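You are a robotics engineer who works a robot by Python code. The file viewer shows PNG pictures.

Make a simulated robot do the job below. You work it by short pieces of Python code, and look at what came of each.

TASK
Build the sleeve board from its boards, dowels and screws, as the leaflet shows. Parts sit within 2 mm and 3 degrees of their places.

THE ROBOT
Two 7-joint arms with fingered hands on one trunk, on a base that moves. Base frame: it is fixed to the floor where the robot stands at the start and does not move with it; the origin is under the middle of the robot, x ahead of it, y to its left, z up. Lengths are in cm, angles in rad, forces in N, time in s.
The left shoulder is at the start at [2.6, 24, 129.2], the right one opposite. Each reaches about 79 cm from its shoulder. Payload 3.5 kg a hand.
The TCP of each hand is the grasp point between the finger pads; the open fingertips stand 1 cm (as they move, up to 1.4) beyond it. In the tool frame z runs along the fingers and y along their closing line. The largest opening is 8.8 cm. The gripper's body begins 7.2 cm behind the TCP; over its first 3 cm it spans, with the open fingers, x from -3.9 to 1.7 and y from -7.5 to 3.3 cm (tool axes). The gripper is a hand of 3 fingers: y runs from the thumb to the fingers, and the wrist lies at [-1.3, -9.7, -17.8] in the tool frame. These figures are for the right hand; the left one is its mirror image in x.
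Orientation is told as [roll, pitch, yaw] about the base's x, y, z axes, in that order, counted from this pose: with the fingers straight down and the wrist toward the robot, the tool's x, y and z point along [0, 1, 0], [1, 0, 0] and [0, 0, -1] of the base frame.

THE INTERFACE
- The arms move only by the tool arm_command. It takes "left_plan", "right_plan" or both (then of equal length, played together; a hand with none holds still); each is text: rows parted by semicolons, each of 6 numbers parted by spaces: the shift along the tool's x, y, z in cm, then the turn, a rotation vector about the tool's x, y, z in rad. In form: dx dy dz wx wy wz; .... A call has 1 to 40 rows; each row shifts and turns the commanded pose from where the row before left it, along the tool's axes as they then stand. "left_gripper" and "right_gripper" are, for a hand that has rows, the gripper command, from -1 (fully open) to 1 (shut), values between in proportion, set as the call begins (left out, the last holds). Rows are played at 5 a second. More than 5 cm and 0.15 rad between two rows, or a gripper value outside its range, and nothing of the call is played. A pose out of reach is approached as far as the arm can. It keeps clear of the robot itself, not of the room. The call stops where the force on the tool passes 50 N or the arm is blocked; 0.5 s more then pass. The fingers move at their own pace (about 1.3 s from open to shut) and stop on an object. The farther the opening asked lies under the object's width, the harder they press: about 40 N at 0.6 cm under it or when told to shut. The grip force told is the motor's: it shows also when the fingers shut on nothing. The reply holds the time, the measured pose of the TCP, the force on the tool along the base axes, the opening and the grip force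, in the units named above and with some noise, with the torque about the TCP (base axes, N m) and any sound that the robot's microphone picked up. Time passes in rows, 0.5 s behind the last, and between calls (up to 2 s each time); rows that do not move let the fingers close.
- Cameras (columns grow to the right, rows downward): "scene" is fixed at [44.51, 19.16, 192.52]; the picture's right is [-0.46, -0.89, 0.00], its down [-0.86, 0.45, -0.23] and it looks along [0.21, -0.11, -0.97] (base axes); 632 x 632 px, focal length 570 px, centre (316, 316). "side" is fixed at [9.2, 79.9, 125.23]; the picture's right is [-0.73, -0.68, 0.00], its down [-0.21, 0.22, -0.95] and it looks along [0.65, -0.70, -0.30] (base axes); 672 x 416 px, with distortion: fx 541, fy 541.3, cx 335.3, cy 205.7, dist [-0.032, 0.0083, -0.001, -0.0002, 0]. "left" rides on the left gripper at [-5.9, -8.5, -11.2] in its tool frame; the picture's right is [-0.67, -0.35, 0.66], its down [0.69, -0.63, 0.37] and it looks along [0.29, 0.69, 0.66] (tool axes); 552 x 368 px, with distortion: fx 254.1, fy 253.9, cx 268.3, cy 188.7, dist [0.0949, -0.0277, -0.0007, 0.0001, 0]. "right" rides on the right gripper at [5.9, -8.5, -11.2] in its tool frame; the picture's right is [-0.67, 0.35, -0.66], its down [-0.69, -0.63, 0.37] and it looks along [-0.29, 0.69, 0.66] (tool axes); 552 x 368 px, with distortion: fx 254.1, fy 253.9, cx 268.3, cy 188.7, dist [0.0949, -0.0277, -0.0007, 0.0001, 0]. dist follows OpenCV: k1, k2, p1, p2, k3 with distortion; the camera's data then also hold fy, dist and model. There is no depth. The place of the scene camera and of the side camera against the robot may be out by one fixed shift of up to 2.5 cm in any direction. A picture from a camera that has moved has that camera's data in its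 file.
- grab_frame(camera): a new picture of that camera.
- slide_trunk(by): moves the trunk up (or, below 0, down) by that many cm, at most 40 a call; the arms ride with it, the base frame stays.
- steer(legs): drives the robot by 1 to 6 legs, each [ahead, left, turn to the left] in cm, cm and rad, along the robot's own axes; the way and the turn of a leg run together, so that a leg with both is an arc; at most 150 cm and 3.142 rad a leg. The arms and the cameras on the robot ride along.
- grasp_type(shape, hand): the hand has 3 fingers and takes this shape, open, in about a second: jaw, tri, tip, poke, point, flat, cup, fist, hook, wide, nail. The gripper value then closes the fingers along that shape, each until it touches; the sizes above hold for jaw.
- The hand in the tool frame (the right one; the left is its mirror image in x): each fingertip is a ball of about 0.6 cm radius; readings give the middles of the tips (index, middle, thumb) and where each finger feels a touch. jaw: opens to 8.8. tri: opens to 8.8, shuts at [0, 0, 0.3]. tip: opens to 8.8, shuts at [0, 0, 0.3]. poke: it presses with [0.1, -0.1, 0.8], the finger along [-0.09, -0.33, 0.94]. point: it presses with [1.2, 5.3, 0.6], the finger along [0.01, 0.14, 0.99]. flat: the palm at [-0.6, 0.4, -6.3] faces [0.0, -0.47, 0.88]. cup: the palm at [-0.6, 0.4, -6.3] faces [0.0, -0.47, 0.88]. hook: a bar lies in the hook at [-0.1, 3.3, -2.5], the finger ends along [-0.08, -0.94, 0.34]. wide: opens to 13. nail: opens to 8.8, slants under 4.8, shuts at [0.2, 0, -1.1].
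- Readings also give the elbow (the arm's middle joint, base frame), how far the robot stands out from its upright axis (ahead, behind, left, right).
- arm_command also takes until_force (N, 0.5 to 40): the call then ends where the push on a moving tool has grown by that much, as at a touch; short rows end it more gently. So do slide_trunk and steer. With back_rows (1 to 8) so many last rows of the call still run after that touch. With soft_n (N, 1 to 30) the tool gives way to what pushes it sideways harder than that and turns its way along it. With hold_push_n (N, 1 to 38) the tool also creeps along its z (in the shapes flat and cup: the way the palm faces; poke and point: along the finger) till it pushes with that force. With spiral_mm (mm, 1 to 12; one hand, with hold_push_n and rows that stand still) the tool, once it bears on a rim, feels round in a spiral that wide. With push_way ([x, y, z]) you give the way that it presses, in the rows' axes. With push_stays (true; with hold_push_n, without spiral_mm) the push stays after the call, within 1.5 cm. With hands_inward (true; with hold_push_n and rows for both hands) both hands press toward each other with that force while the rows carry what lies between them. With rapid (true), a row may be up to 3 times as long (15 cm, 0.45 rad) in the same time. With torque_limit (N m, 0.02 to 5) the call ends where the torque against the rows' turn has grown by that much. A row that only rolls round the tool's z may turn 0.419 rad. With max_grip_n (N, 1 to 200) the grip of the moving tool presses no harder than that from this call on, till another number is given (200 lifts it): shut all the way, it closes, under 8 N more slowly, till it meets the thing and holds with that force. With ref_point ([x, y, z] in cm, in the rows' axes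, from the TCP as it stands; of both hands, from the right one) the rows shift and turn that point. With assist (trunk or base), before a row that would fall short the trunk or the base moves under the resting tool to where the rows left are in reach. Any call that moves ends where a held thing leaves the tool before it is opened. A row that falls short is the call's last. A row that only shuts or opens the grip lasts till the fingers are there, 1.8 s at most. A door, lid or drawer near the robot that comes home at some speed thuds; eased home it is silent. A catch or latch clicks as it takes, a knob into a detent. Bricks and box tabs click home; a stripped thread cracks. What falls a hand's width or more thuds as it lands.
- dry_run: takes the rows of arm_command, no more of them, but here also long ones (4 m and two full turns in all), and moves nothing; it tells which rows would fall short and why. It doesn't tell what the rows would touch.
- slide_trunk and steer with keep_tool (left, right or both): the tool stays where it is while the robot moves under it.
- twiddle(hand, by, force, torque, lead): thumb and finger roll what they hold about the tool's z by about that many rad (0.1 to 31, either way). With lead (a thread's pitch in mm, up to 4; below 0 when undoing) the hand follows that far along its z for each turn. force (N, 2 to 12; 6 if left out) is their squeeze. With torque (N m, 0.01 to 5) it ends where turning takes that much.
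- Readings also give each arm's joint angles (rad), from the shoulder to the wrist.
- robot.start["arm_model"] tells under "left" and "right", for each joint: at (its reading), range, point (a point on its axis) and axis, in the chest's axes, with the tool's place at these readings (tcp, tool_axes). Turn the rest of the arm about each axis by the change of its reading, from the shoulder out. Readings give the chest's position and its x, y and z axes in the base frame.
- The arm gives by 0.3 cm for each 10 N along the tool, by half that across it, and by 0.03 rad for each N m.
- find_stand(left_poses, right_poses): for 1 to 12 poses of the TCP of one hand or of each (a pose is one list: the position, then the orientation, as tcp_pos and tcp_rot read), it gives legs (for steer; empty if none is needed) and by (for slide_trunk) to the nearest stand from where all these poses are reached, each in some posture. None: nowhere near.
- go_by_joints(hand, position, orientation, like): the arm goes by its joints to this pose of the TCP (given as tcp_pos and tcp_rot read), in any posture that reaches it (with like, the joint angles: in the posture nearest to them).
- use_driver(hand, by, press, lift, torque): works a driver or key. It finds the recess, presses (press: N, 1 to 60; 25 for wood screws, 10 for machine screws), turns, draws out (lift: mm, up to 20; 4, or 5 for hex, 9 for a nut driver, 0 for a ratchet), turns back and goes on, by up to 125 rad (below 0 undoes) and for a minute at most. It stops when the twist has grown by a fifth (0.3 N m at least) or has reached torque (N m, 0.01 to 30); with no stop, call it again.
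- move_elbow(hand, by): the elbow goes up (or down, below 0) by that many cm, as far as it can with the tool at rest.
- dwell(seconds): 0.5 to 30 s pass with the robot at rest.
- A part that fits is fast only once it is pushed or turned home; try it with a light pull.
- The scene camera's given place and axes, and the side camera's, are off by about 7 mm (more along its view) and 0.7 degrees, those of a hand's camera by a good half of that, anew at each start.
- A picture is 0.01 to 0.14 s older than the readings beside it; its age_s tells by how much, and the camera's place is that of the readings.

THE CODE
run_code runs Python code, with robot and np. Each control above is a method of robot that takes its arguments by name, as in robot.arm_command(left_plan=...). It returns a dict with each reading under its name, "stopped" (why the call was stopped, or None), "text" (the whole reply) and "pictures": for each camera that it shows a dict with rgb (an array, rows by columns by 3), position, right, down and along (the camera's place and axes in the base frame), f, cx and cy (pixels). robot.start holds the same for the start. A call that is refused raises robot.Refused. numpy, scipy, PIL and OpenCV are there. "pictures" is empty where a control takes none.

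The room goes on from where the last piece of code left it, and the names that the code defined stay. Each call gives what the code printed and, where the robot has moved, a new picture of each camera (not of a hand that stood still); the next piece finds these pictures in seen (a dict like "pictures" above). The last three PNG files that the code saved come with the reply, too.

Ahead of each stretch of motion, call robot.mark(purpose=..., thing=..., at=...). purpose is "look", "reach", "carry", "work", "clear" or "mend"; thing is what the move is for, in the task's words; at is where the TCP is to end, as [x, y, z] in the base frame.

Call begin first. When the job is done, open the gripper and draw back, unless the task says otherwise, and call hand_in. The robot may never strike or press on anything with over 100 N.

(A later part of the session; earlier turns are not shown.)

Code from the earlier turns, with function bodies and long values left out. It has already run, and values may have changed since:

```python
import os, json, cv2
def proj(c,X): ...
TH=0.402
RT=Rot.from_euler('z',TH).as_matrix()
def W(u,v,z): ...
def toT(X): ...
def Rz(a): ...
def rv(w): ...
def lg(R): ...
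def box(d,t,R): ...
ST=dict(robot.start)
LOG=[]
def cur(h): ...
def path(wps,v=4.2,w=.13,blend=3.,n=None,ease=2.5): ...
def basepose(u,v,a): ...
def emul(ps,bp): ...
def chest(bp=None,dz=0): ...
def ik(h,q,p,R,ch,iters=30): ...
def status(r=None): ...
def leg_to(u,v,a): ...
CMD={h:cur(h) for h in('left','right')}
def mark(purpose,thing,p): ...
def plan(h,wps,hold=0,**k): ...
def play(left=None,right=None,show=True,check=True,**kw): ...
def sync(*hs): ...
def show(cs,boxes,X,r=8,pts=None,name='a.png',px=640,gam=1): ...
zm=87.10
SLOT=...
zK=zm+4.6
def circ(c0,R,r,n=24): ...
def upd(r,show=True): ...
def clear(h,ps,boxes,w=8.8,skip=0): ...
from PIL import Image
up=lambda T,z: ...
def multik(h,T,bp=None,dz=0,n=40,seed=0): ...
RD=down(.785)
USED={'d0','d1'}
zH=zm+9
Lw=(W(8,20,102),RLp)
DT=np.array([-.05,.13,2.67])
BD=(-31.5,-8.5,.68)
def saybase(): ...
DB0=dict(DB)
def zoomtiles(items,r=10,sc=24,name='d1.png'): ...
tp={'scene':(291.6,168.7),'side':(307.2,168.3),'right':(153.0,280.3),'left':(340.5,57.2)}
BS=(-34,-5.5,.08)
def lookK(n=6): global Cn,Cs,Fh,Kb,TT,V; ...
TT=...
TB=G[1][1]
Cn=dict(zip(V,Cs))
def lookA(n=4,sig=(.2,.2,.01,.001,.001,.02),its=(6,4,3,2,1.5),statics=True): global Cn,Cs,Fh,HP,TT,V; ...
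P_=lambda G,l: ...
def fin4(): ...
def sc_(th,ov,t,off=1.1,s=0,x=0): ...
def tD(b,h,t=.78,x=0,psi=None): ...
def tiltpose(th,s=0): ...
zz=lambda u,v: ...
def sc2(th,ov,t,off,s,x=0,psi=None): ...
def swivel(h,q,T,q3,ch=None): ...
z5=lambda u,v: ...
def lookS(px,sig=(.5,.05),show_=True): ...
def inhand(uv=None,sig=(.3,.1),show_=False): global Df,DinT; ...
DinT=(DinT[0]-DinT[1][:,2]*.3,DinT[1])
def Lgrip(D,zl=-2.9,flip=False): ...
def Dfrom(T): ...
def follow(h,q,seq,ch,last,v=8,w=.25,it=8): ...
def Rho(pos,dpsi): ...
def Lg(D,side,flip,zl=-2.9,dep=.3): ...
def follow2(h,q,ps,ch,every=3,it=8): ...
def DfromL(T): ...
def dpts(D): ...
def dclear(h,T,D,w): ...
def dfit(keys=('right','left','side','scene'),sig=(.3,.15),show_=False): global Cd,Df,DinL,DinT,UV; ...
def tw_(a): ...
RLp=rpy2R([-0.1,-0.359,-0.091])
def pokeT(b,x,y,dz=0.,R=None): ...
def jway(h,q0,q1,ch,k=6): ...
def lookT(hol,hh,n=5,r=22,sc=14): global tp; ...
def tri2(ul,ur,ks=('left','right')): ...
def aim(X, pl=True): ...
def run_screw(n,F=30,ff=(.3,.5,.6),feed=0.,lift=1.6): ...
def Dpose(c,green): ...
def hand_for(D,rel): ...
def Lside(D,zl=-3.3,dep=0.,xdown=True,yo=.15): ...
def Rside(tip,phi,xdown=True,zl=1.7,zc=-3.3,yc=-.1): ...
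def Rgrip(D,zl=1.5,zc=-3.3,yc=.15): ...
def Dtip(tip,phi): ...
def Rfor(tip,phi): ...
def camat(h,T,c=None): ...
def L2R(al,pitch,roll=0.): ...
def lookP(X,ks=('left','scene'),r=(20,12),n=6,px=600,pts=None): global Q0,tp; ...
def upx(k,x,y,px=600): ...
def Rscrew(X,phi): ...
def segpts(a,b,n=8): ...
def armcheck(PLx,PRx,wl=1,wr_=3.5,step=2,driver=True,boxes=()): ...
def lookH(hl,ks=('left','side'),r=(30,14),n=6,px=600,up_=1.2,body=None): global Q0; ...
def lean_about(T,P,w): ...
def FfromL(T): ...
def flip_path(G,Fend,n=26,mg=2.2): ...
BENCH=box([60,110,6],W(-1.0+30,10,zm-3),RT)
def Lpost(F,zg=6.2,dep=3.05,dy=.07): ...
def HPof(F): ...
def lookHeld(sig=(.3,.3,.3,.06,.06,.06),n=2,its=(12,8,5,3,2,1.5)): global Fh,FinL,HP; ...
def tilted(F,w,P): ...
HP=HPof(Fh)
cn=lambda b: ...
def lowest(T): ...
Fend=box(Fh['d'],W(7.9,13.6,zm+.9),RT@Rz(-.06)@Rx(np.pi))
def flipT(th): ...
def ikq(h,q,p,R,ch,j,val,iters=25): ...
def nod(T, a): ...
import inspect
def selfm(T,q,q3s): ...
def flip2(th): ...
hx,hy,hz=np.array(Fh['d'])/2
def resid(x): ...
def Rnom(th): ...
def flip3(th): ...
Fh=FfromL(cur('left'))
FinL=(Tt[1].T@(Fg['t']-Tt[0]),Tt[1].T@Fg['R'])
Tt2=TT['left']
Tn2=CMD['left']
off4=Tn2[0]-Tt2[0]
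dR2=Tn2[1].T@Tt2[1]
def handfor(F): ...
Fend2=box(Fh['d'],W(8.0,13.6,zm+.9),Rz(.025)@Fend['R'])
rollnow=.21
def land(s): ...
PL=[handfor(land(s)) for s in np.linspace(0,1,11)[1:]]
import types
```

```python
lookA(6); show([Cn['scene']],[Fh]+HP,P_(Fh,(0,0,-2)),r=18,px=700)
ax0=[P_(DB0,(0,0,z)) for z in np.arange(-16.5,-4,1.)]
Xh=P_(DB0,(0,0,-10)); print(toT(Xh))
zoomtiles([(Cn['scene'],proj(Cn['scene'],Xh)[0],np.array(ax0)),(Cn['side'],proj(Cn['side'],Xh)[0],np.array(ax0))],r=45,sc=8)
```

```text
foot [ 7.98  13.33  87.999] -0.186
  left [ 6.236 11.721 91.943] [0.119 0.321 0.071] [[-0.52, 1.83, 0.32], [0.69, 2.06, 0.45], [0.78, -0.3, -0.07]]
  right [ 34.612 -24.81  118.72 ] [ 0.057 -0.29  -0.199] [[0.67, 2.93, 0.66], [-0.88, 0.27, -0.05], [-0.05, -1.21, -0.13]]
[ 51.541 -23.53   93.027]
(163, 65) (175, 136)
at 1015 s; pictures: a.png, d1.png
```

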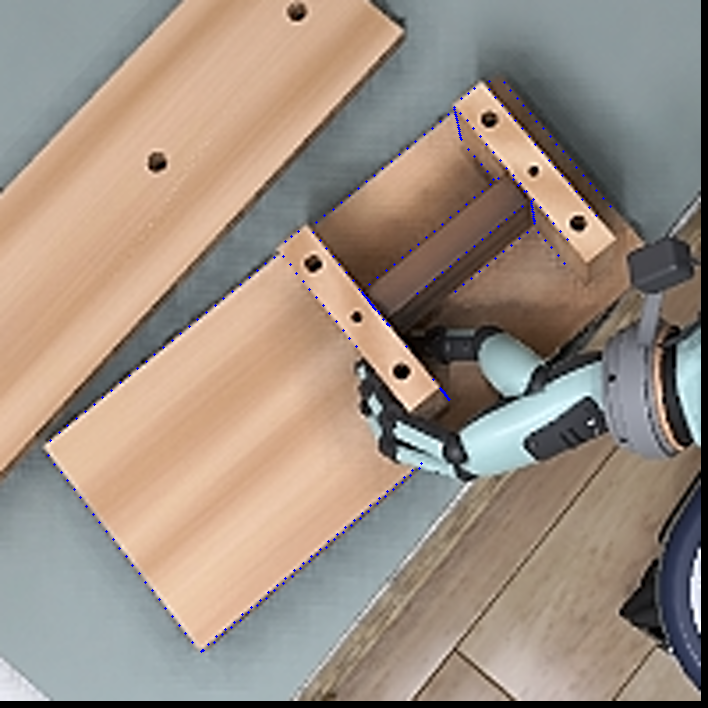

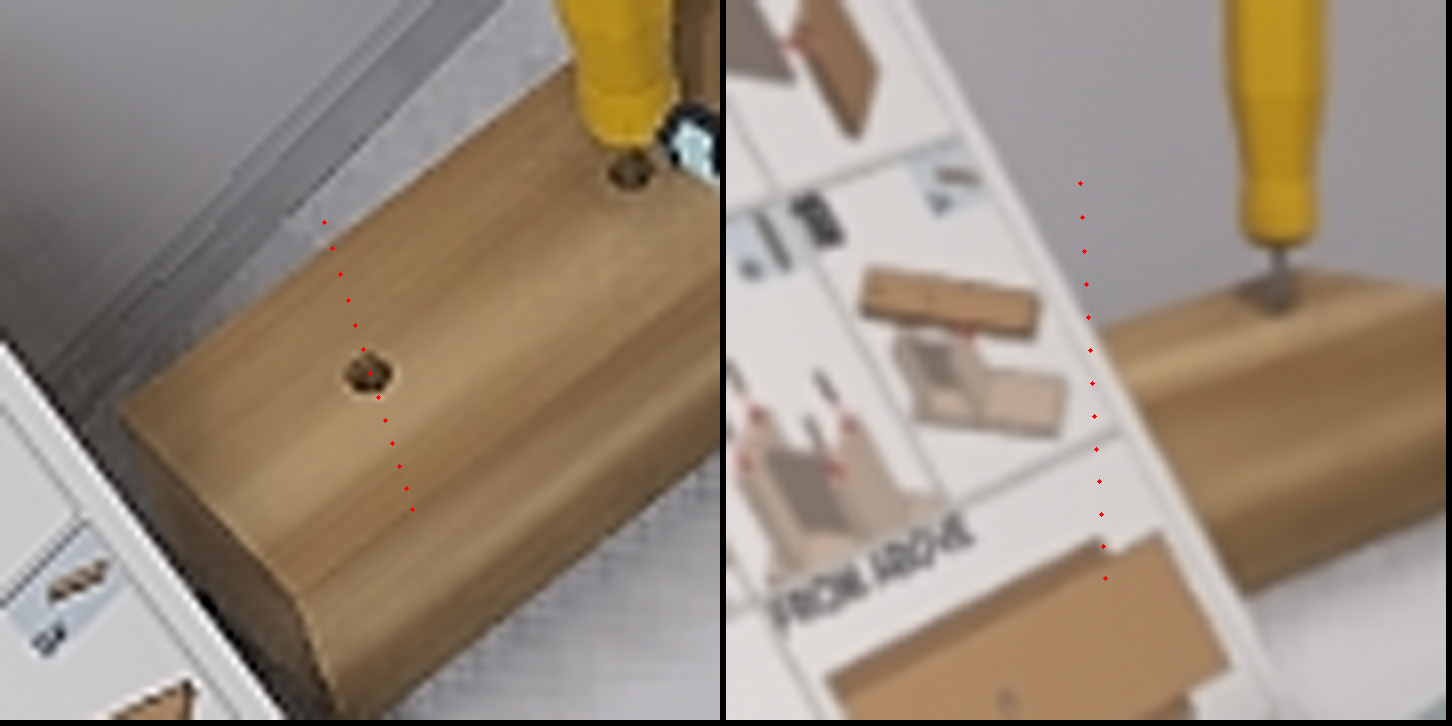

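```python
print(TB['d'],TB['R'].T@RT,toT(TB['t']))
for i,l in enumerate(LOG):
    if l.get('left_shape')=='tip' or (i>0 and LOG[i-1].get('left_shape')=='tip'):
        x_,y_,a=l['robot x, y, heading']; print(i,l['clock'],np.round(toT(np.array([x_,y_,0]))[:2],1),round(a-TH,2),l['trunk travel left (down, up)'],l['left_shape'],np.round(toT(np.array(l['left_tcp_pos'])),1),np.round(toT(np.array(l['right_tcp_pos'])),1),np.round(np.array(l['left_contact_force'])@RT),np.round(l['left_joint angles'],1),np.round(l['right_joint angles'],1))
```

```text
[10.001 36.     1.802] [[ 0.999 -0.033  0.003]
 [ 0.033  0.999 -0.   ]
 [-0.003  0.     1.   ]] [22.534 16.544 88.034]
130 280.1 [-35.   -1.1] 0.01 [-36.3, 9.2] tip [11.2 26.  90.9] [  6.2 -23.6  95.8] [-1.  1.  0.] [ 0.6  0.5 -0.2  1.1  2.  -2.2 -0.9] [ 0.2  0.8 -0.3  2.   1.4 -1.4  0.2]
131 281.1 [-35.   -1.1] 0.01 [-36.3, 9.2] tip [11.2 26.  90.9] [  6.2 -23.6  95.8] [ 1.  0. -0.] [ 0.6  0.5 -0.2  1.1  2.  -2.2 -0.9] [ 0.2  0.8 -0.3  2.   1.4 -1.4  0.2]
132 285.7 [-35.   -1.1] 0.01 [-36.3, 9.2] tip [13.6 33.1 89.9] [ 8.9 16.2 89.5] [-0. -1. -0.] [ 0.3  0.5  0.1  1.4  1.5 -1.4  0.1] [ 1.  -0.  -1.4  1.2  0.7 -1.5  2.5]
133 289.4 [-35.   -1.1] 0.01 [-36.3, 9.2] tip [11.6 26.4 88.6] [ 8.9 16.4 88.5] [0. 0. 0.] [ 0.2  0.4  0.   1.6  1.3 -1.4  0.2] [ 1.1 -0.  -1.5  1.2  0.7 -1.4  2.5]
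134 290.9 [-35.   -1.1] 0.01 [-36.3, 9.2] tip [11.5 26.3 88.7] [ 8.9 16.5 88.6] [3. 7. 1.] [ 0.2  0.4  0.   1.6  1.3 -1.4  0.2] [ 1.1 -0.1 -1.5  1.2  0.7 -1.4  2.5]
135 292.5 [-35.   -1.1] 0.01 [-36.3, 9.2] tip [11.7 26.3 90.7] [ 8.9 16.5 90.4] [ 2.  6. -0.] [ 0.2  0.5  0.   1.6  1.3 -1.4  0.3] [ 1.1 -0.  -1.4  1.2  0.7 -1.5  2.5]
136 294.7 [-35.   -1.1] 0.01 [-36.3, 9.1] tip [ 11.2  20.4 101.1] [  7.6  10.3 101.3] [0. 1. 1.] [ 0.4  0.6 -0.1  1.9  1.5 -1.6  0.7] [ 1.1  0.2 -1.2  1.7  1.  -2.1  2.7]
137 296.8 [-35.   -1.1] 0.01 [-36.3, 9.1] tip [12.1 21.7 88.4] [ 8.9 10.7 88.5] [-0.  1. -1.] [ 0.2  0.4 -0.1  1.6  1.3 -1.3  0.3] [ 1.   0.1 -1.4  1.3  0.8 -1.6  2.5]
138 300.0 [-35.   -1.1] 0.01 [-36.3, 9.1] tip [11.8 21.2 92.1] [ 9.2 11.3 92. ] [ 3. 13. -1.] [ 0.3  0.5 -0.1  1.7  1.3 -1.4  0.4] [ 1.   0.1 -1.3  1.4  0.8 -1.8  2.5]
139 305.3 [-35.   -1.1] 0.01 [-36.3, 9.1] tip [  9.7   3.9 100.9] [  7.   -1.8 101. ] [-0. -0. -0.] [ 0.5  0.4 -0.4  1.8  1.3 -1.6  1. ] [ 0.8  0.4 -1.   2.   1.2 -2.4  2.7]
140 314.3 [-35.   -1.1] 0.01 [-36.3, 9.1] tip [  9.7   3.9 100.9] [  7.   -1.8 101. ] [1. 1. 0.] [ 0.5  0.4 -0.4  1.8  1.3 -1.6  1. ] [ 0.8  0.4 -1.   2.   1.2 -2.4  2.7]
141 315.2 [-35.   -1.1] 0.01 [-36.3, 9.1] jaw [  9.7   3.9 100.9] [  7.   -1.8 101. ] [ 0. -1. -0.] [ 0.5  0.4 -0.4  1.8  1.3 -1.6  1. ] [ 0.8  0.4 -1.   2.   1.2 -2.4  2.7]
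192 450.1 [-35.   -1.1] 0.01 [-36.3, 9.1] tip [  6.7  18.2 101. ] [  7.5   5.9 101.5] [-1. -0. -1.] [ 0.2  0.5 -0.1  2.1  1.2 -1.7  1. ] [ 0.9  0.  -0.8  1.6  1.2 -2.4  2.1]
193 453.5 [-35.   -1.1] 0.01 [-36.3, 9.1] tip [  6.7  18.2 101. ] [ 5.7  5.7 93.3] [ 0. -0.  0.] [ 0.2  0.5 -0.1  2.1  1.2 -1.7  1. ] [ 0.8  0.1 -1.1  1.6  1.  -2.1  2.1]
194 455.5 [-35.   -1.1] 0.01 [-36.3, 9.1] tip [  6.7  18.2 101. ] [ 5.8  5.6 93.2] [-0. -1. -1.] [ 0.2  0.5 -0.1  2.1  1.2 -1.7  1. ] [ 0.8  0.1 -1.1  1.6  1.  -2.1  2.1]
195 457.2 [-35.   -1.1] 0.01 [-36.3, 9.1] tip [  6.6  18.3 100.9] [ 5.5  5.8 93. ] [ 0. -1. -0.] [ 0.2  0.5 -0.1  2.1  1.2 -1.7  1. ] [ 0.8  0.1 -1.2  1.6  0.8 -2.1  2.2]
196 460.0 [-35.   -1.1] 0.01 [-36.3, 9.1] tip [  6.7  18.1 101. ] [ 1.2  6.2 94.9] [0. 1. 0.] [ 0.2  0.5 -0.1  2.1  1.2 -1.7  1. ] [ 0.7  0.1 -1.4  1.8  0.6 -2.4  2.5]
197 464.8 [-35.   -1.1] 0.01 [-36.3, 9.1] tip [  6.7  18.1 101. ] [ 1.   6.3 93.5] [-0.  1. -0.] [ 0.2  0.5 -0.1  2.1  1.2 -1.7  1. ] [ 0.7  0.1 -1.4  1.8  0.5 -2.3  2.5]
198 468.8 [-35.   -1.1] 0.01 [-36.3, 9.1] tip [  6.5  18.3 100.8] [-0.   6.4 92.9] [ 0.  1. -1.] [ 0.2  0.5 -0.1  2.1  1.2 -1.7  1. ] [ 0.7  0.1 -1.4  1.7  0.5 -2.3  2.5]
199 475.0 [-35.   -1.1] 0.01 [-36.3, 9.1] tip [  6.5  18.2 101. ] [ 0.4  6.4 93.2] [ 0. -1. -0.] [ 0.2  0.5 -0.1  2.1  1.2 -1.7  1. ] [ 0.7  0.1 -1.4  1.7  0.5 -2.3  2.5]
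200 476.6 [-35.   -1.1] 0.01 [-36.3, 9.1] tip [  6.6  18.3 100.9] [ 1.6  5.9 95.7] [0. 0. 0.] [ 0.2  0.5 -0.1  2.1  1.2 -1.7  1. ] [ 0.7  0.1 -1.3  1.8  0.6 -2.4  2.4]
201 479.1 [-35.   -1.1] 0.01 [-36.3, 9.1] tip [ 6.1 13.4 92.2] [ 4.9 -2.3 92.3] [ 1. -0.  0.] [ 0.1  0.3 -0.2  2.   0.9 -1.5  0.8] [ 0.6  0.6 -1.1  2.   0.6 -1.5  2.1]
202 480.9 [-35.   -1.1] 0.01 [-36.3, 9.1] tip [ 6.  13.3 92.1] [ 5.  -1.2 92.1] [ 0. -0.  0.] [ 0.1  0.3 -0.2  2.   0.9 -1.5  0.9] [ 0.6  0.6 -1.1  2.   0.6 -1.5  2.1]
203 483.4 [-35.   -1.1] 0.01 [-36.3, 9.1] tip [ 6.1 12.7 92.4] [ 5.3 -0.7 92.2] [ 3. 31.  1.] [ 0.1  0.3 -0.3  2.   0.8 -1.5  0.9] [ 0.6  0.5 -1.1  2.   0.6 -1.5  2.1]
204 485.8 [-35.   -1.1] 0.01 [-36.3, 9.1] tip [ 8.2 11.7 92.4] [ 7.9 -1.5 92.2] [-1. 19.  1.] [ 0.1  0.2 -0.3  1.9  0.8 -1.5  0.9] [ 0.7  0.6 -1.1  1.9  0.6 -1.4  2. ]
205 488.7 [-35.   -1.1] 0.01 [-36.3, 9.1] tip [ 8.4 12.6 92.4] [ 8.2 -3.1 92.5] [ 0.  1. -1.] [ 0.1  0.3 -0.2  1.9  0.8 -1.5  0.9] [ 0.7  0.6 -1.1  1.9  0.6 -1.3  2. ]
206 492.1 [-35.   -1.1] 0.01 [-36.3, 9.1] tip [27.1  6.6 92.8] [ 26.2 -26.1  92.9] [-0. -0.  1.] [ 0.8  0.2 -0.4  1.   0.7 -1.2  0.9] [ 0.9  0.9 -1.1  1.2  1.2 -0.7  0.9]
207 493.8 [-32.6  -9.7] 0.0 [-36.3, 9.2] tip [29.2 -3.2 92.7] [ 28.  -35.9  92.8] [ 1. -0. -0.] [ 0.8  0.2 -0.4  1.   0.7 -1.2  0.9] [ 0.9  0.9 -1.1  1.2  1.2 -0.7  1. ]
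208 495.5 [-32.6  -9.6] 0.0 [-36.3, 9.2] tip [29.2 -3.4 88.4] [ 27.7 -35.   88.6] [0. 1. 0.] [ 0.8  0.1 -0.5  0.9  0.7 -1.   0.8] [ 0.9  0.8 -1.1  1.1  1.2 -0.6  0.9]
209 497.0 [-32.6  -9.6] 0.0 [-36.3, 9.2] tip [29.1 -4.1 88.2] [ 28.  -34.3  88.5] [ 0. 19.  1.] [ 0.8  0.1 -0.5  0.8  0.6 -1.   0.8] [ 0.9  0.8 -1.1  1.1  1.1 -0.7  1. ]
210 498.6 [-32.6  -9.6] 0.0 [-36.3, 9.2] tip [29.4 -4.1 90.6] [ 28.  -34.1  90.8] [ 1. 24. -2.] [ 0.8  0.1 -0.4  0.9  0.6 -1.1  0.9] [ 0.9  0.8 -1.1  1.2  1.1 -0.7  1. ]
211 501.4 [-32.7  -9.6] 0.01 [-36.3, 9.2] tip [24.   6.3 98.8] [ 22.5 -23.6  99. ] [-0. -0.  0.] [ 0.6  0.4 -0.3  1.5  0.9 -1.5  1. ] [ 0.9  0.8 -1.   1.7  1.  -1.2  1.5]
212 503.8 [-32.6  -9.6] 0.0 [-36.3, 9.2] tip [22.5  6.7 90.9] [ 26.6 -24.6  88.6] [ 0. -2.  1.] [ 0.5  0.3 -0.4  1.5  0.6 -1.4  1.1] [ 0.9  0.6 -1.1  1.1  1.3 -0.6  0.8]
213 504.2 [-32.6  -9.6] 0.0 [-36.3, 9.2] tip [22.5  6.7 90.9] [ 26.6 -24.6  88.3] [-0.  0. -1.] [ 0.5  0.3 -0.4  1.5  0.6 -1.4  1.1] [ 0.9  0.6 -1.1  1.1  1.3 -0.6  0.7]
214 505.7 [-32.6  -9.6] 0.0 [-36.3, 9.2] tip [22.7  6.  90.8] [ 26.6 -24.1  88.3] [-4. 24.  2.] [ 0.5  0.3 -0.4  1.5  0.6 -1.4  1.1] [ 0.9  0.6 -1.1  1.1  1.2 -0.6  0.8]
215 510.3 [-32.6  -9.6] 0.0 [-36.3, 9.2] tip [19.7 13.2 99.8] [ 18.3 -17.7  99.8] [ 1. 27. -2.] [ 0.5  0.5 -0.2  1.7  1.1 -1.6  0.9] [ 0.9  0.7 -1.   1.8  1.  -1.4  1.8]
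216 514.4 [-32.6  -9.6] 0.0 [-36.3, 9.2] tip [ 6.  13.9 98.9] [  4.8 -17.   99. ] [ 1. 26. -2.] [ 0.1  0.6 -0.1  2.3  1.1 -1.6  1.1] [ 0.7  0.8 -1.   2.3  0.9 -1.8  2.1]
217 516.5 [-32.6  -9.6] 0.0 [-36.3, 9.2] tip [ 6.1 13.9 98.1] [  4.8 -17.2  98.1] [ 3. 26.  7.] [ 0.   0.6 -0.1  2.2  1.  -1.6  1. ] [ 0.7  0.8 -1.1  2.3  0.8 -1.7  2.1]
218 519.2 [-32.6  -9.6] 0.0 [-36.3, 9.2] tip [ 6.  13.6 98. ] [  4.7 -16.9  98. ] [ 1. 27. -4.] [ 0.   0.6 -0.1  2.2  1.  -1.6  1. ] [ 0.7  0.7 -1.1  2.3  0.8 -1.7  2.1]
219 519.8 [-32.6  -9.6] 0.0 [-36.3, 9.2] tip [ 6.  13.7 98.1] [  4.7 -16.9  97.9] [-1. 28. -5.] [ 0.   0.6 -0.1  2.2  1.  -1.6  1. ] [ 0.7  0.7 -1.1  2.3  0.8 -1.7  2.1]
220 524.2 [-32.6  -9.6] 0.0 [-36.3, 9.2] tip [  8.3   9.4 102. ] [  7.9   1.  102.2] [ 0. -0. -0.] [ 0.1  0.6 -0.2  2.3  1.1 -1.2  0.5] [ 1.   0.4 -1.2  1.9  0.6 -1.2  1.5]
221 525.8 [-32.6  -9.6] 0.0 [-36.3, 9.2] poke [  8.3   9.4 102. ] [  7.9   1.  102.2] [-0.  0.  0.] [ 0.1  0.6 -0.2  2.3  1.1 -1.2  0.5] [ 1.   0.4 -1.2  1.9  0.6 -1.2  1.5]
at 1015 s; pictures: none, as the robot has not moved
```

```python
print([ (i,l['clock'],l['left_shape'][0:2],l['right_shape'][0:3]) for i,l in enumerate(LOG) if 140<i<192][::3])
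for i in range(156,186):
    l=LOG[i]; print(i,l['clock'],l['left_shape'],np.round(toT(np.array(l['left_tcp_pos'])),2),np.round(np.array(l['left_contact_force'])@RT),l['right_shape'],np.round(toT(np.array(l['right_tcp_pos'])),2),np.round(np.array(l['right_contact_force'])@RT),l['right_grip_width'],[x for x in l['text'].split('\n') if 'heard' in x or 'sound' in x])
print(np.round(LOG[170]['left_joint angles'],2),np.round(LOG[170]['right_joint angles'],2))
```

```text
[(141, 315.2, 'ja', 'pok'), (144, 324.4, 'ja', 'pok'), (147, 331.9, 'ja', 'pok'), (150, 341.3, 'ja', 'jaw'), (153, 346.1, 'ja', 'jaw'), (156, 356.3, 'po', 'jaw'), (159, 369.7, 'po', 'tri'), (162, 377.3, 'po', 'tri'), (165, 385.9, 'po', 'tri'), (168, 395.0, 'po', 'tri'), (171, 402.6, 'po', 'tri'), (174, 413.1, 'po', 'tri'), (177, 423.8, 'po', 'tri'), (180, 427.6, 'po', 'tri'), (183, 432.9, 'po', 'pok'), (186, 439.6, 'po', 'pok'), (189, 444.9, 'po', 'pok')]
156 356.3 poke [ -3.26  22.03 101.28] [-0. -1.  0.] jaw [ 7.56  5.11 91.98] [-1. -1. 10.] 0.86 []
157 361.7 poke [  7.37  20.94 102.2 ] [-1. -0.  0.] jaw [  5.94 -23.81  96.96] [ 0. -0.  0.] 3.57 []
158 362.6 poke [  7.37  20.94 102.21] [-1. -1. -0.] tri [  5.93 -23.8   96.97] [-0.  0. -0.] 8.16 []
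159 369.7 poke [  7.38  20.94 102.17] [-1.  0.  0.] tri [  5.86 -23.73  92.84] [-1. -0. -0.] 1.82 []
160 372.6 poke [  7.33  21.04 102.12] [-0. -0. -0.] tri [  5.8  -23.86  93.86] [-0.  0.  0.] 0.0 []
161 376.0 poke [  7.4   21.09 102.11] [ 0. -0.  0.] tri [ 3.84  9.1  99.74] [ 1. -0.  0.] 0.0 []
162 377.3 poke [  7.37  21.06 102.14] [ 0. -0. -0.] tri [ 3.7   9.32 98.42] [-0. -1.  2.] 0.0 []
163 382.4 poke [  3.6    9.89 100.48] [ 0. -1. -1.] tri [  5.8  -26.66  95.04] [-1.  0.  1.] 1.64 []
164 384.7 poke [ 3.33  9.81 98.09] [-3.  3. 33.] tri [  5.4  -26.51  95.35] [ 0. -0.  0.] 1.64 []
165 385.9 poke [ 3.46  9.58 97.99] [-2.  2. 35.] tri [  5.54 -26.71  95.33] [-0. -0. -0.] 1.64 []
166 388.6 poke [  7.9   20.04 101.91] [ 0. -1. -1.] tri [  5.8  -26.92  92.91] [-0.  0.  0.] 1.64 []
167 393.6 poke [  7.95  20.18 101.85] [-0.  0.  0.] tri [10.42  9.51 99.19] [-0. -0. -0.] 0.0 []
168 395.0 poke [  7.95  20.19 101.85] [ 0.  0. -0.] tri [ 9.01  9.64 98.51] [ 0.  0. -0.] 0.0 []
169 399.1 poke [  9.1   10.03 100.35] [ 0.  0. -1.] tri [ 11.88 -24.04  95.23] [-1.  1. -1.] 1.84 []
170 399.8 poke [  9.26  11.44 100.19] [ 0. -0. -0.] tri [ 11.88 -24.01  95.23] [-1.  0.  1.] 1.84 []
171 402.6 poke [ 9.09 11.31 97.96] [-6.  5. 38.] tri [ 11.39 -23.88  95.34] [-1. -0.  0.] 1.84 []
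172 405.5 poke [ 9.33 11.24 96.91] [-5.  1. 16.] tri [ 11.64 -23.9   95.17] [ 1. -0.  1.] 1.84 []
173 408.6 poke [ 8.77 11.46 96.85] [-2.  3. 15.] tri [ 12.04 -23.79  92.88] [1. 1. 1.] 1.84 []
174 413.1 poke [ 8.74 11.42 96.84] [-2.  1. 14.] tri [ 8.14  0.13 99.55] [-0.  1. -0.] 0.0 []
175 414.1 poke [ 8.58 11.49 96.95] [-4.  1. 15.] tri [ 8.09 -0.26 98.43] [1. 0. 4.] 0.0 []
176 418.7 poke [ 8.64 11.44 96.87] [-3.  3. 14.] tri [ 11.88 -27.06  92.82] [ 1.  0. -0.] 1.59 []
177 423.8 poke [ 8.95 11.18 96.92] [ 2. -4. 16.] tri [ 1.57  0.69 99.36] [-0.  0. -0.] 0.0 []
178 425.0 poke [ 8.74 11.21 96.98] [-1. -3. 16.] tri [ 1.59  1.   98.83] [ 0. -0.  6.] 0.0 []
179 427.1 poke [ 8.76 11.24 96.99] [-1. -2. 15.] tri [ 1.72  0.62 98.41] [ 0. -1. -1.] 0.0 []
180 427.6 poke [ 8.74 11.25 96.99] [-2. -3. 15.] tri [ 1.57  0.56 98.27] [0. 0. 1.] 0.0 []
181 430.2 poke [ 8.84 11.3  96.81] [ 1. -3. 16.] tri [  1.55   0.62 101.41] [-1.  0.  1.] 2.01 []
182 432.0 poke [ 8.83 11.33 96.83] [-1. -1. 16.] poke [  1.6    0.58 101.39] [-1. -1. -1.] 0.0 []
183 432.9 poke [ 8.83 11.33 96.79] [-0. -1. 15.] poke [ 1.47  0.44 99.85] [-0.  0.  1.] 0.0 []
184 435.6 poke [ 8.48 11.15 96.75] [-2. -6. 13.] poke [ 1.42  0.55 96.89] [-2.  3. 14.] 0.0 []
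185 437.3 poke [ 8.75 11.23 96.9 ] [-1. -3. 15.] poke [  8.02  -0.35 100.37] [-0. -0.  0.] 0.0 []
[ 0.18  0.36 -0.28  2.11  0.88 -1.34  0.44] [ 0.47  0.96 -0.58  1.78  1.44 -1.13  0.15]
at 1015 s; pictures: none, as the robot has not moved
```

```python
print(ST['stands out'],ST['left_joint angles']); saybase()
BT=(-33.,12.,0.)
Lw2=(W(8,20,104),RLp); Lpark=emul([Lw2],basepose(*BT))[0]; print(toT(Lpark[0]))
sol=multik('left',Lpark)
Tl=CMD['left']; ex=Fh['R'][:,0]
L1_=(Tl[0]-ex*4.5+[0,0,1.5],Tl[1]); L2_=(Tl[0]-ex*7.5+[0,0,7.5],Tl[1])
ch=chest(); q0=np.array(ST['left_joint angles']); q2=ik('left',q0,*L2_,ch,30)[0]; print(np.round(q2,2))
for q,el,wr in sol:
    print('to',np.round(q,2)); 
    for T in jway('left',q2,q,ch,8): print('   ',np.round(toT(T[0]),1),np.round(T[1][:,2]@RT,2))
```

```text
[69.0, 25.4, 34.4, 52.6] [0.145, 0.209, -0.906, 1.751, 1.475, 2.033, -0.99]
base [-34.361  -5.32 ] 0.072 [-36.4, 9.1]
[  5.957   5.609 104.   ]
   [ 1.55  1.03 -1.98  2.31  2.78  1.03 -1.39] elbow [ -9.  38. 134.] wrist [ -7.  15. 117.]
   [ 0.93  1.06 -1.28  2.32  0.47 -1.07  1.67] elbow [-15.  42. 122.] wrist [ -7.  15. 117.]
   [ 0.06 -0.29 -0.07  2.27  2.84  1.75  2.17] elbow [-30.  10. 100.] wrist [ -7.  15. 117.]
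   [ 0.27  0.52 -0.49  2.29  0.77 -1.39  0.82] elbow [-25.  33. 104.] wrist [ -7.  15. 117.]
[-0.12  0.2  -0.88  2.16  1.26  2.04 -1.28]
to [ 1.55  1.03 -1.98  2.31  2.78  1.03 -1.39]
    [  2.2   6.3 102.7] [ 0.9  -0.24 -0.37]
    [  3.5   0.5 104.9] [ 0.8  -0.47 -0.37]
    [  3.3  -3.7 105.6] [ 0.67 -0.61 -0.43]
    [  2.8  -5.6 105. ] [ 0.53 -0.65 -0.54]
    [  2.7  -5.3 103.8] [ 0.43 -0.61 -0.67]
    [  3.4  -2.9 102.8] [ 0.36 -0.5  -0.79]
    [  4.6   1.  102.8] [ 0.31 -0.37 -0.88]
    [  6.    5.6 104. ] [ 0.28 -0.23 -0.93]
to [ 0.93  1.06 -1.28  2.32  0.47 -1.07  1.67]
    [  2.5   9.6 110.6] [ 0.98 -0.17  0.07]
    [  1.3   3.  119. ] [ 0.76 -0.53  0.38]
    [ -3.1  -4.3 122. ] [ 0.38 -0.85  0.36]
    [ -7.5  -9.5 119.3] [ 0.03 -1.    0.08]
    [ -9.3 -10.9 113. ] [-0.14 -0.94 -0.32]
    [ -7.1  -8.4 106.5] [-0.13 -0.74 -0.66]
    [ -1.4  -2.4 102.7] [ 0.02 -0.48 -0.88]
    [  6.    5.6 104. ] [ 0.28 -0.23 -0.93]
to [ 0.06 -0.29 -0.07  2.27  2.84  1.75  2.17]
    [ 0.8 13.3 99.8] [ 0.96  0.06 -0.26]
    [  2.4  14.  100. ] [ 0.97  0.2  -0.13]
    [ 3.4 14.4 99.8] [ 0.91  0.4  -0.12]
    [ 4.  14.2 99.4] [ 0.79  0.56 -0.25]
    [ 4.5 12.9 99.1] [ 0.63  0.6  -0.49]
    [ 4.9 10.8 99.5] [ 0.48  0.47 -0.74]
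    [  5.4   8.2 101. ] [ 0.36  0.17 -0.92]
    [  6.    5.6 104. ] [ 0.28 -0.23 -0.93]
to [ 0.27  0.52 -0.49  2.29  0.77 -1.39  0.82]
    [  2.8  12.2 108.7] [ 1.   -0.07 -0.06]
    [  3.9   8.3 116.4] [ 0.93 -0.31  0.21]
    [  3.1   2.8 120.6] [ 0.75 -0.6   0.27]
    [  1.7  -2.5 120.6] [ 0.56 -0.82  0.11]
    [  1.   -5.7 117.2] [ 0.4  -0.9  -0.19]
    [  1.6  -5.6 111.9] [ 0.32 -0.8  -0.52]
    [  3.5  -1.6 106.9] [ 0.29 -0.55 -0.78]
    [  6.    5.6 104. ] [ 0.28 -0.23 -0.93]
at 1015 s; pictures: none, as the robot has not moved
```

```python
Tl=cur('left'); CMD['left']=(CMD['left'][0],CMD['left'][1]); ey=Tl[1][:,1]
def Lr(y,x,z,a): return (Tl[0]+ey*y-ex*x+[0,0,z],Rz(a)@Tl[1])
PLr=[Lr(.3,.1,0,-.02),Lr(.7,.5,.05,-.07),Lr(.85,1.4,.2,-.14),Lr(.85,2.8,.7,-.2),Lr(.85,4.4,1.8,-.25),Lr(.85,5.8,3.6,-.28),Lr(.85,6.8,5.8,-.3),Lr(.85,7.3,7.6,-.3),Lr(.85,7.5,8.4,-.3)]
clear('left',PLr[1:],{'A':HP[0],'rail':HP[1],'B':HP[2],'foot':Fh},w=3.6)
q2=ik('left',q0,*PLr[-1],ch,30)[0]; qL=np.array([.27,.52,-.49,2.29,.77,-1.39,.82]); JW=jway('left',q2,qL,ch,16)
clear('left',JW,{'A':HP[0],'B':HP[2]},w=3.6); print([np.round(toT(T[0])).tolist() for T in JW[::2]])
mark('clear','assembly',PLr[-1][0])
r=play(left=PLr,left_gripper=1-2*3.6/8.8)
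lookA(3)
```

```text
left {'A': (-0.0, 'row', 0, 'pt', 4), 'rail': (-0.1, 'row', 0, 'pt', 2), 'B': (3.5, 'row', 0, 'pt', 15), 'foot': (1.5, 'row', 0, 'pt', 1)}
left {'A': (6.1, 'row', 0, 'pt', 1), 'B': (5.2, 'row', 14, 'pt', 2)}
[[1.0, 13.0, 105.0], [3.0, 9.0, 114.0], [2.0, 4.0, 119.0], [-1.0, -1.0, 121.0], [-2.0, -5.0, 119.0], [-2.0, -6.0, 114.0], [1.0, -4.0, 109.0], [4.0, 2.0, 105.0]]
L [ -1.292  13.447 100.37 ] dcmd [ 0.012 -0.091 -0.042] [ 0.001  0.001 -0.004] F [-0.4  0.4  0.7] M [-0.01 -0.01 -0.02] w 3.53 0.0
R [ 34.57  -24.781 118.74 ] dcmd [ 0.015 -0.262 -0.179] [0.001 0.005 0.002] F [ 0.7 -0.7 -2.5] M [ 0.02 -0.11  0.01] w 3.46 40.2
  > right_touch: [[0.71, 2.25, -2.13], [-1.01, 2.14, -2.07], [0.14, -1.89, -1.74]]
  > left joints allow a turn about the tool's z of: [3.142, -2.269]
  > stops so far: 1, the hardest at 77 N
foot [ 7.892 13.458 88.007] -0.186
  left [ -1.191  13.673 100.436] [0.112 0.135 0.024] [[-0.43, 2.47, 0.36], [0.91, 2.46, 0.29], [0.0, -2.48, 0.29]]
  right [ 34.57  -24.781 118.74 ] [ 0.015 -0.262 -0.179] [[0.65, 2.92, 0.7], [-0.86, 0.26, -0.03], [0.09, -1.15, -0.1]]
at 1018 s; pictures: scene, left, side
```

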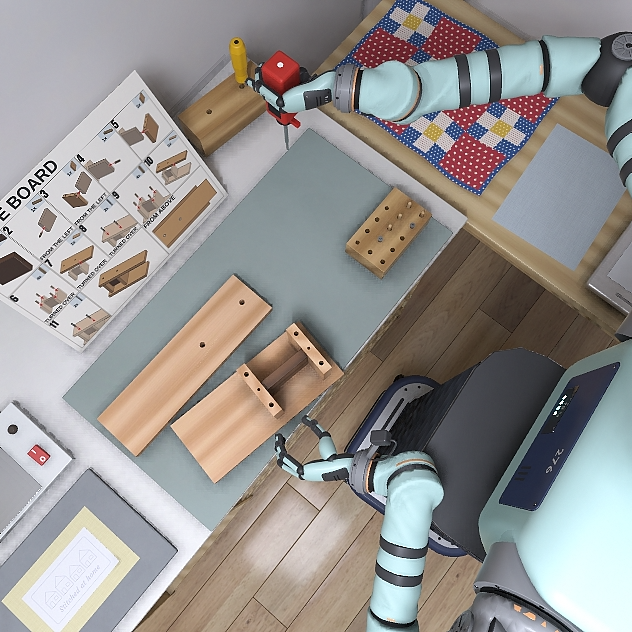

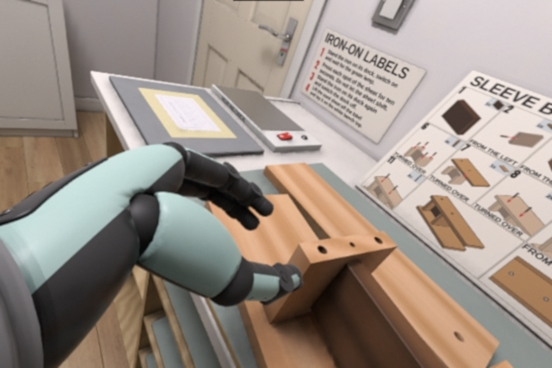

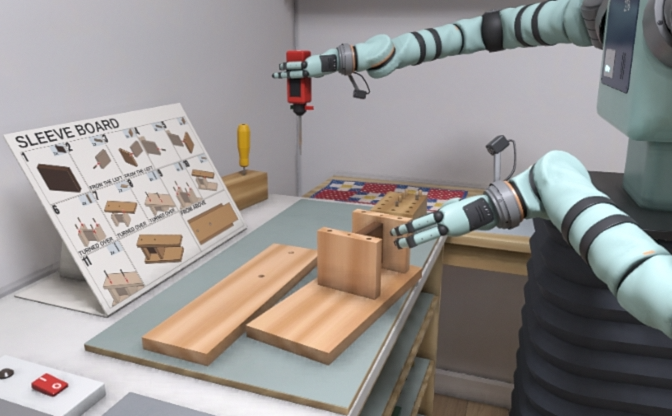

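```python
Df=Dfrom(cur('right')); dfit(keys=('right','side','scene'))
print(DinT)
hole0=W(51.55,-23.52,93.05)
YD=box((2.8,2.8,12),W(49.7,-32.2,99.7),RT); WALL=box((4,100,100),W(62,0,100),RT); LEAF=box((22,40,26),W(49,6,99.5),RT)
qr=np.array(ST['right_joint angles'])
for phi in (0,-8,-15,-22):
    Th=Rfor(hole0+[0,0,-6.6],phi); print('phi',phi,toT(Th[0]),np.round(Th[1][:,2]@RT,2))
    for w in (3.5,7.5): clear('right',[Th],{'yellow':YD,'wall':WALL,'leaf':LEAF},w=w)
    for B in (BD,(-31.5,-8.5,.5),(-31.5,-8.5,.35)):
        for dz in (0,):
            q,ep,er,el,wr=ik('right',qr,*Th,chest(basepose(*B),dz),60); print('    ',B,dz,np.round(q,2),round(ep,2),np.round(toT(el)),np.round(toT(wr)))
q,ep,er,el,wr=ik('right',qr,*cur('right'),chest(basepose(*BD)),60); print(np.round(q,2),ep,np.round(toT(el)))
for i,l in enumerate(LOG):
    x_,y_,a=l['robot x, y, heading']
    if i and abs(a-LOG[i-1]['robot x, y, heading'][2])>.05: print(i,l['clock'],np.round(toT(np.array([x_,y_,0]))[:2],1),round(a-TH,2),l['trunk travel left (down, up)'],l['stopped'])
```

```text
right tips on driver [[4.59, 2.33, 0.4], [3.64, -0.24, 1.94], [3.29, -1.61, 0.98]] in tool [[0.65, 2.92, 0.7], [-0.86, 0.26, -0.03], [0.09, -1.15, -0.1]]
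   driver [ 31.1   -24.126 117.727] yaw -0.011 axis [ 0.02  -0.008  1.   ]
(array([ 1.415, -0.027, -3.465]), array([[-0.094,  0.026, -0.995],
       [ 0.139,  0.99 ,  0.012],
       [ 0.986, -0.137, -0.097]]))
phi 0 [ 55.103 -24.004 104.074] [ 0.99 -0.14 -0.1 ]
right {'yellow': (2.7, 'row', 0, 'pt', 9), 'wall': (3.6, 'row', 0, 'pt', 1), 'leaf': (5.4, 'row', 0, 'pt', 10)}
right {'yellow': (2.5, 'row', 0, 'pt', 7), 'wall': (3.3, 'row', 0, 'pt', 1), 'leaf': (4.4, 'row', 0, 'pt', 3)}
     (-31.5, -8.5, 0.68) 0 [ 0.51  1.19 -0.82  0.9  -1.82 -0.45  2.04] 0.0 [ 11. -38. 119.] [ 36. -31. 107.]
     (-31.5, -8.5, 0.5) 0 [ 0.72  0.63  0.19  0.55 -1.17  0.52 -0.24] 0.0 [  8. -32. 114.] [ 36. -31. 107.]
     (-31.5, -8.5, 0.35) 0 [ 0.96  0.43  0.4   0.33 -1.39  0.62 -0.44] 3.35 [  7. -29. 116.] [ 35. -29. 108.]
phi -8 [ 55.001 -24.494 104.074] [ 0.96 -0.27 -0.1 ]
right {'yellow': (3.6, 'row', 0, 'pt', 9), 'wall': (3.4, 'row', 0, 'pt', 1), 'leaf': (5.0, 'row', 0, 'pt', 10)}
right {'yellow': (2.2, 'row', 0, 'pt', 7), 'wall': (2.8, 'row', 0, 'pt', 1), 'leaf': (4.7, 'row', 0, 'pt', 3)}
     (-31.5, -8.5, 0.68) 0 [ 0.46  1.16 -0.68  0.99 -1.31 -0.38  1.42] 0.0 [ 11. -39. 118.] [ 35. -29. 107.]
     (-31.5, -8.5, 0.5) 0 [ 0.79  0.91 -0.87  0.7  -1.74 -0.32  1.74] 0.0 [ 10. -36. 117.] [ 35. -29. 107.]
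     (-31.5, -8.5, 0.35) 0 [ 1.1   0.44  0.79  0.08 -1.41  0.54 -0.8 ] 2.3 [  9. -29. 120.] [ 35. -27. 108.]
phi -15 [ 54.856 -24.907 104.074] [ 0.92 -0.39 -0.1 ]
right {'yellow': (4.0, 'row', 0, 'pt', 7), 'wall': (3.3, 'row', 0, 'pt', 1), 'leaf': (4.7, 'row', 0, 'pt', 10)}
right {'yellow': (2.1, 'row', 0, 'pt', 7), 'wall': (2.5, 'row', 0, 'pt', 1), 'leaf': (4.7, 'row', 0, 'pt', 10)}
     (-31.5, -8.5, 0.68) 0 [ 0.54  1.2  -0.88  1.05 -0.79 -0.56  1.15] 0.0 [ 12. -38. 120.] [ 35. -27. 107.]
     (-31.5, -8.5, 0.5) 0 [ 0.76  0.88 -0.79  0.77 -1.15 -0.35  1.12] 0.0 [  9. -36. 117.] [ 35. -27. 107.]
     (-31.5, -8.5, 0.35) 0 [ 1.13  0.49 -1.43  0.05 -1.72 -0.43  2.21] 1.56 [  8. -26. 118.] [ 35. -27. 108.]
phi -22 [ 54.662 -25.3   104.074] [ 0.86 -0.5  -0.1 ]
right {'yellow': (3.6, 'row', 0, 'pt', 2), 'wall': (3.2, 'row', 0, 'pt', 1), 'leaf': (4.4, 'row', 0, 'pt', 10)}
right {'yellow': (1.6, 'row', 0, 'pt', 2), 'wall': (2.2, 'row', 0, 'pt', 1), 'leaf': (4.4, 'row', 0, 'pt', 10)}
     (-31.5, -8.5, 0.68) 0 [ 0.61  1.21 -1.    1.07 -0.49 -0.73  1.03] 0.0 [ 12. -37. 120.] [ 35. -25. 107.]
     (-31.5, -8.5, 0.5) 0 [ 0.83  0.9  -0.99  0.79 -0.69 -0.54  0.93] 0.0 [ 10. -35. 118.] [ 35. -25. 107.]
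     (-31.5, -8.5, 0.35) 0 [ 1.09  0.49 -0.95  0.16 -1.61 -0.36  1.61] 0.81 [  8. -27. 119.] [ 35. -25. 108.]
[ 0.55  2.1  -1.22  2.22 -0.52 -0.97  1.44] 1.7495085916501026e-14 [  2. -47. 142.]
230 551.0 [-31.5  -8.5] 0.67 [-36.4, 9.1] None
235 566.3 [-34.3  -5.5] 0.07 [-36.4, 9.1] None
254 665.9 [-55.7   5.1] 0.01 [-36.3, 9.1] None
266 707.3 [-41.7 -11.3] 0.25 [0.0, 45.4] None
320 864.4 [-34.3  -5.3] 0.07 [-36.4, 9.1] None
at 1018 s; pictures: none, as the robot has not moved
```

```python
PHI=-8.5; Th=Rfor(hole0+[0,0,-6.6],PHI)
mark('carry','electric driver, to its holder',Th[0])
r=robot.steer(legs=[leg_to(*BD)],keep_tool='right'); upd(r,False); sync(); status(r); saybase()
print(ST['right_joint angles'],ST['right_fingertips'],toT(np.array(ST['right_elbow'])))
```

```text
L [-15.073  25.479 100.46 ] dcmd [0. 0. 0.] [0. 0. 0.] F [ 1.1 -0.3  0.3] M [-0.02 -0.01 -0.03] w 3.53 0.1
R [ 34.559 -24.755 118.74 ] dcmd [0. 0. 0.] [0. 0. 0.] F [ 0.5  0.6 -2.9] M [-0.03 -0.11  0.01] w 3.46 40.2
  > right_touch: [[0.67, 2.29, -2.14], [-1.11, 2.19, -2.02], [0.0, -1.88, -1.73]]
  > stops so far: 1, the hardest at 77 N
base [-31.301  -8.653] 0.683 [-36.2, 9.3]
[0.463, 2.119, -1.134, 2.229, -0.504, -0.984, 1.452] [[0.65, 2.92, 0.7], [-1.01, 0.33, -0.07], [-0.09, -1.29, -0.13]] [  2.45  -47.017 142.47 ]
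at 1023 s; pictures: scene, left, side
```

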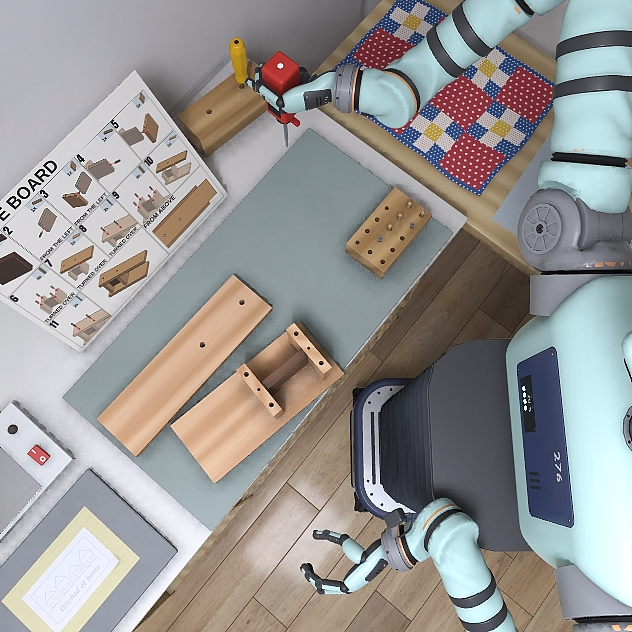

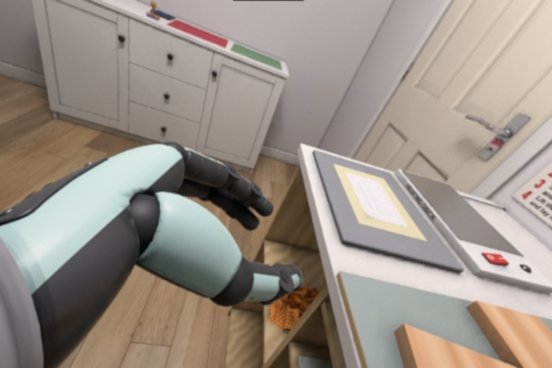

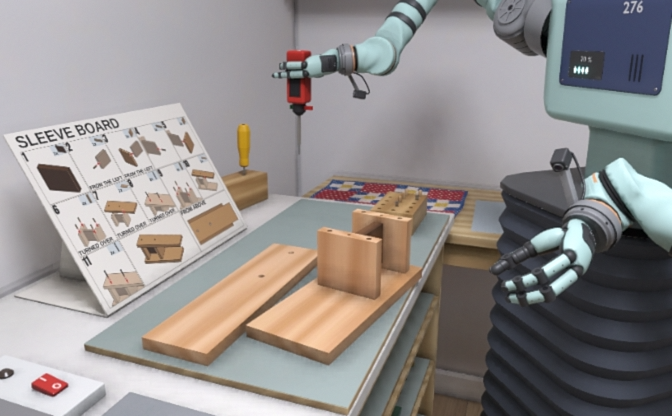

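```python
Ta=Rfor(hole0+[0,0,1.3],PHI); p0=CMD['right']
PR=plan('right',[up(Ta,3.5),Ta],v=2.4,blend=2.5,ease=3)
ch=chest(); ql=np.array(ST['left_joint angles']); Lpark=emul([Lw2],basepose(*BT))[0]
qL=ik('left',qL,*Lpark,ch,30)[0]; JW=jway('left',ql,qL,ch,30); JW[-1]=Lpark
PLw=path([CMD['left']]+JW,v=4.2,w=.14,blend=0.5,ease=2); print(len(PR),len(PLw))
n=max(len(PR),len(PLw)); PR=plan('right',[up(Ta,3.5),Ta],v=2.4,blend=2.5,ease=3,n=min(n,22))
clear('right',PR,{'yellow':YD,'wall':WALL,'leaf':LEAF},w=3.5); clear('left',PLw,{'bench':BENCH},w=3.5)
armcheck(PLw,PR,step=4)
```

```text
13 24
right {'yellow': (5.1, 'row', 21, 'pt', 15), 'wall': (3.4, 'row', 21, 'pt', 1), 'leaf': (5.0, 'row', 20, 'pt', 10)}
left {'bench': (16.1, 'row', 23, 'pt', 2)}
0 arms 52.5 err 0.00 0.00 [-0.01  0.55 -0.96  2.35  1.59  1.91 -1.17] [ 0.46  2.1  -1.13  2.21 -0.5  -0.97  1.44] []
4 arms 52.7 err 0.00 0.00 [ 0.17  0.65 -1.03  2.35  1.42  1.66 -0.91] [ 0.48  1.99 -1.08  2.06 -0.49 -0.88  1.36] []
8 arms 52.7 err 0.00 0.00 [ 0.42  0.77 -1.14  2.34  1.29  1.38 -0.68] [ 0.52  1.86 -1.04  1.86 -0.49 -0.75  1.26] []
12 arms 47.9 err 0.00 0.00 [ 0.7   0.89 -1.31  2.34  1.36  1.02 -0.56] [ 0.59  1.71 -1.03  1.63 -0.52 -0.62  1.16] []
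16 arms 47.4 err 0.00 0.00 [ 1.    0.99 -1.5   2.33  1.9   0.69 -0.8 ] [ 0.67  1.56 -1.03  1.37 -0.6  -0.49  1.11] []
20 arms 54.0 err 0.00 0.00 [ 1.4   1.03 -1.85  2.31  2.57  0.85 -1.25] [ 0.65  1.43 -1.    1.22 -0.76 -0.46  1.2 ] []
23 arms 57.7 err 0.00 0.00 [ 1.57  1.03 -1.99  2.3   2.79  1.02 -1.37] [ 0.64  1.43 -1.    1.22 -0.76 -0.46  1.2 ] []
every row is in reach
at 1023 s; pictures: scene, side
```

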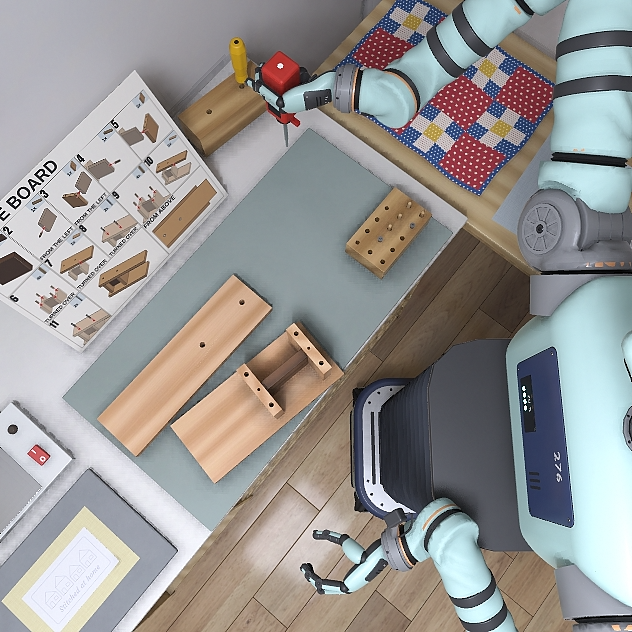

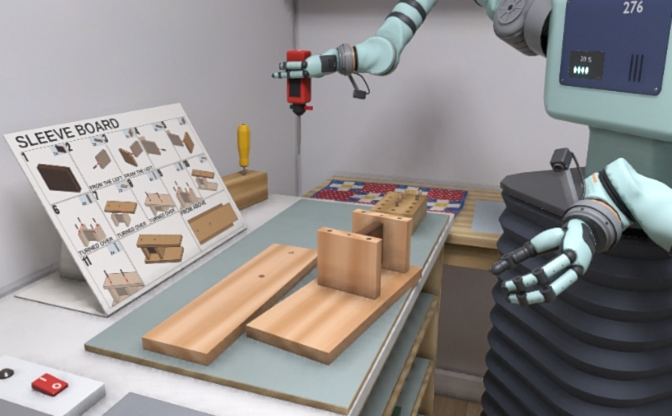

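```python
PR=plan('right',[up(Ta,3.5),Ta],v=2.6,blend=2.5,ease=3,hold=1)
r=play(right=PR); print(ST['right_joint angles'],ST['right_fingertips'])
def lookHold(n=8,r=(16,16),px=640,dz=1.5):
    global Q0,Df,tp
    lookK(n); Df=Dfrom(cur('right')); tp=P_(Df,(0,0,-16.55)); ims=[]; Q0={}
    for k,rr in zip(('scene','side'),r):
        c=Cn[k]; uv=proj(c,hole0+[0,0,dz])[0]; q=(int(uv[0]-rr),int(uv[1]-rr)); sc=px/(2*rr); Q0[k]=(np.array(q,float),sc)
        im=c['rgb'][q[1]:q[1]+2*rr,q[0]:q[0]+2*rr].astype(float); lo,hi=np.percentile(im,.5),np.percentile(im,99.7); im=np.clip((im-lo)/(hi-lo),0,1)*255
        o=cv2.resize(im.astype(np.uint8),(px,px),interpolation=cv2.INTER_CUBIC); f=lambda p:(int((p[0]-q[0])*sc),int((p[1]-q[1])*sc))
        for p in proj(c,np.array([tp+Df['R'][:,2]*s for s in np.arange(0,4.1,.5)])): cv2.circle(o,f(p),2,(255,0,0),-1)
        for p in proj(c,circ(hole0,np.eye(3),.5,16)): cv2.circle(o,f(p),1,(0,0,255),-1)
        for p in proj(c,np.array([hole0+[0,0,s] for s in np.arange(0,5.1,.5)])): cv2.circle(o,f(p),2,(0,255,0),-1)
        ims.append(o)
    Image.fromarray(np.concatenate(ims,1)).save('d1.png'); print('model tip',toT(tp))
lookHold()
```

```text
L [-15.057  25.515 100.44 ] dcmd [ 0.016  0.037 -0.02 ] [0. 0. 0.] F [ 0.  -1.  -1.1] M [-0.01  0.02  0.  ] w 3.53 0.0
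R [ 54.724 -24.353 112.36 ] dcmd [-0.268  0.171  0.386] [ 0.001 -0.    -0.   ] F [ 0.3  0.3 -3.1] M [-0.04 -0.1   0.03] w 3.43 40.3
  > right_touch: [[0.85, 2.36, -2.07], [-0.97, 2.17, -2.13], [-0.01, -1.89, -1.73]]
  > right joints allow a turn about the tool's z of: [2.094, -1.047]
  > stops so far: 1, the hardest at 77 N
[0.62, 1.45, -0.969, 1.262, -0.717, -0.475, 1.159] [[0.66, 2.94, 0.7], [-0.9, 0.27, 0.01], [0.15, -1.2, -0.08]]
true [ 54.724 -24.353 112.36 ] [-0.268  0.171  0.386] [[0.66, 2.94, 0.7], [-0.9, 0.27, 0.01], [0.15, -1.2, -0.08]]
model tip [ 51.287 -23.337  94.736]
at 1026 s; pictures: scene, right, side, d1.png
```

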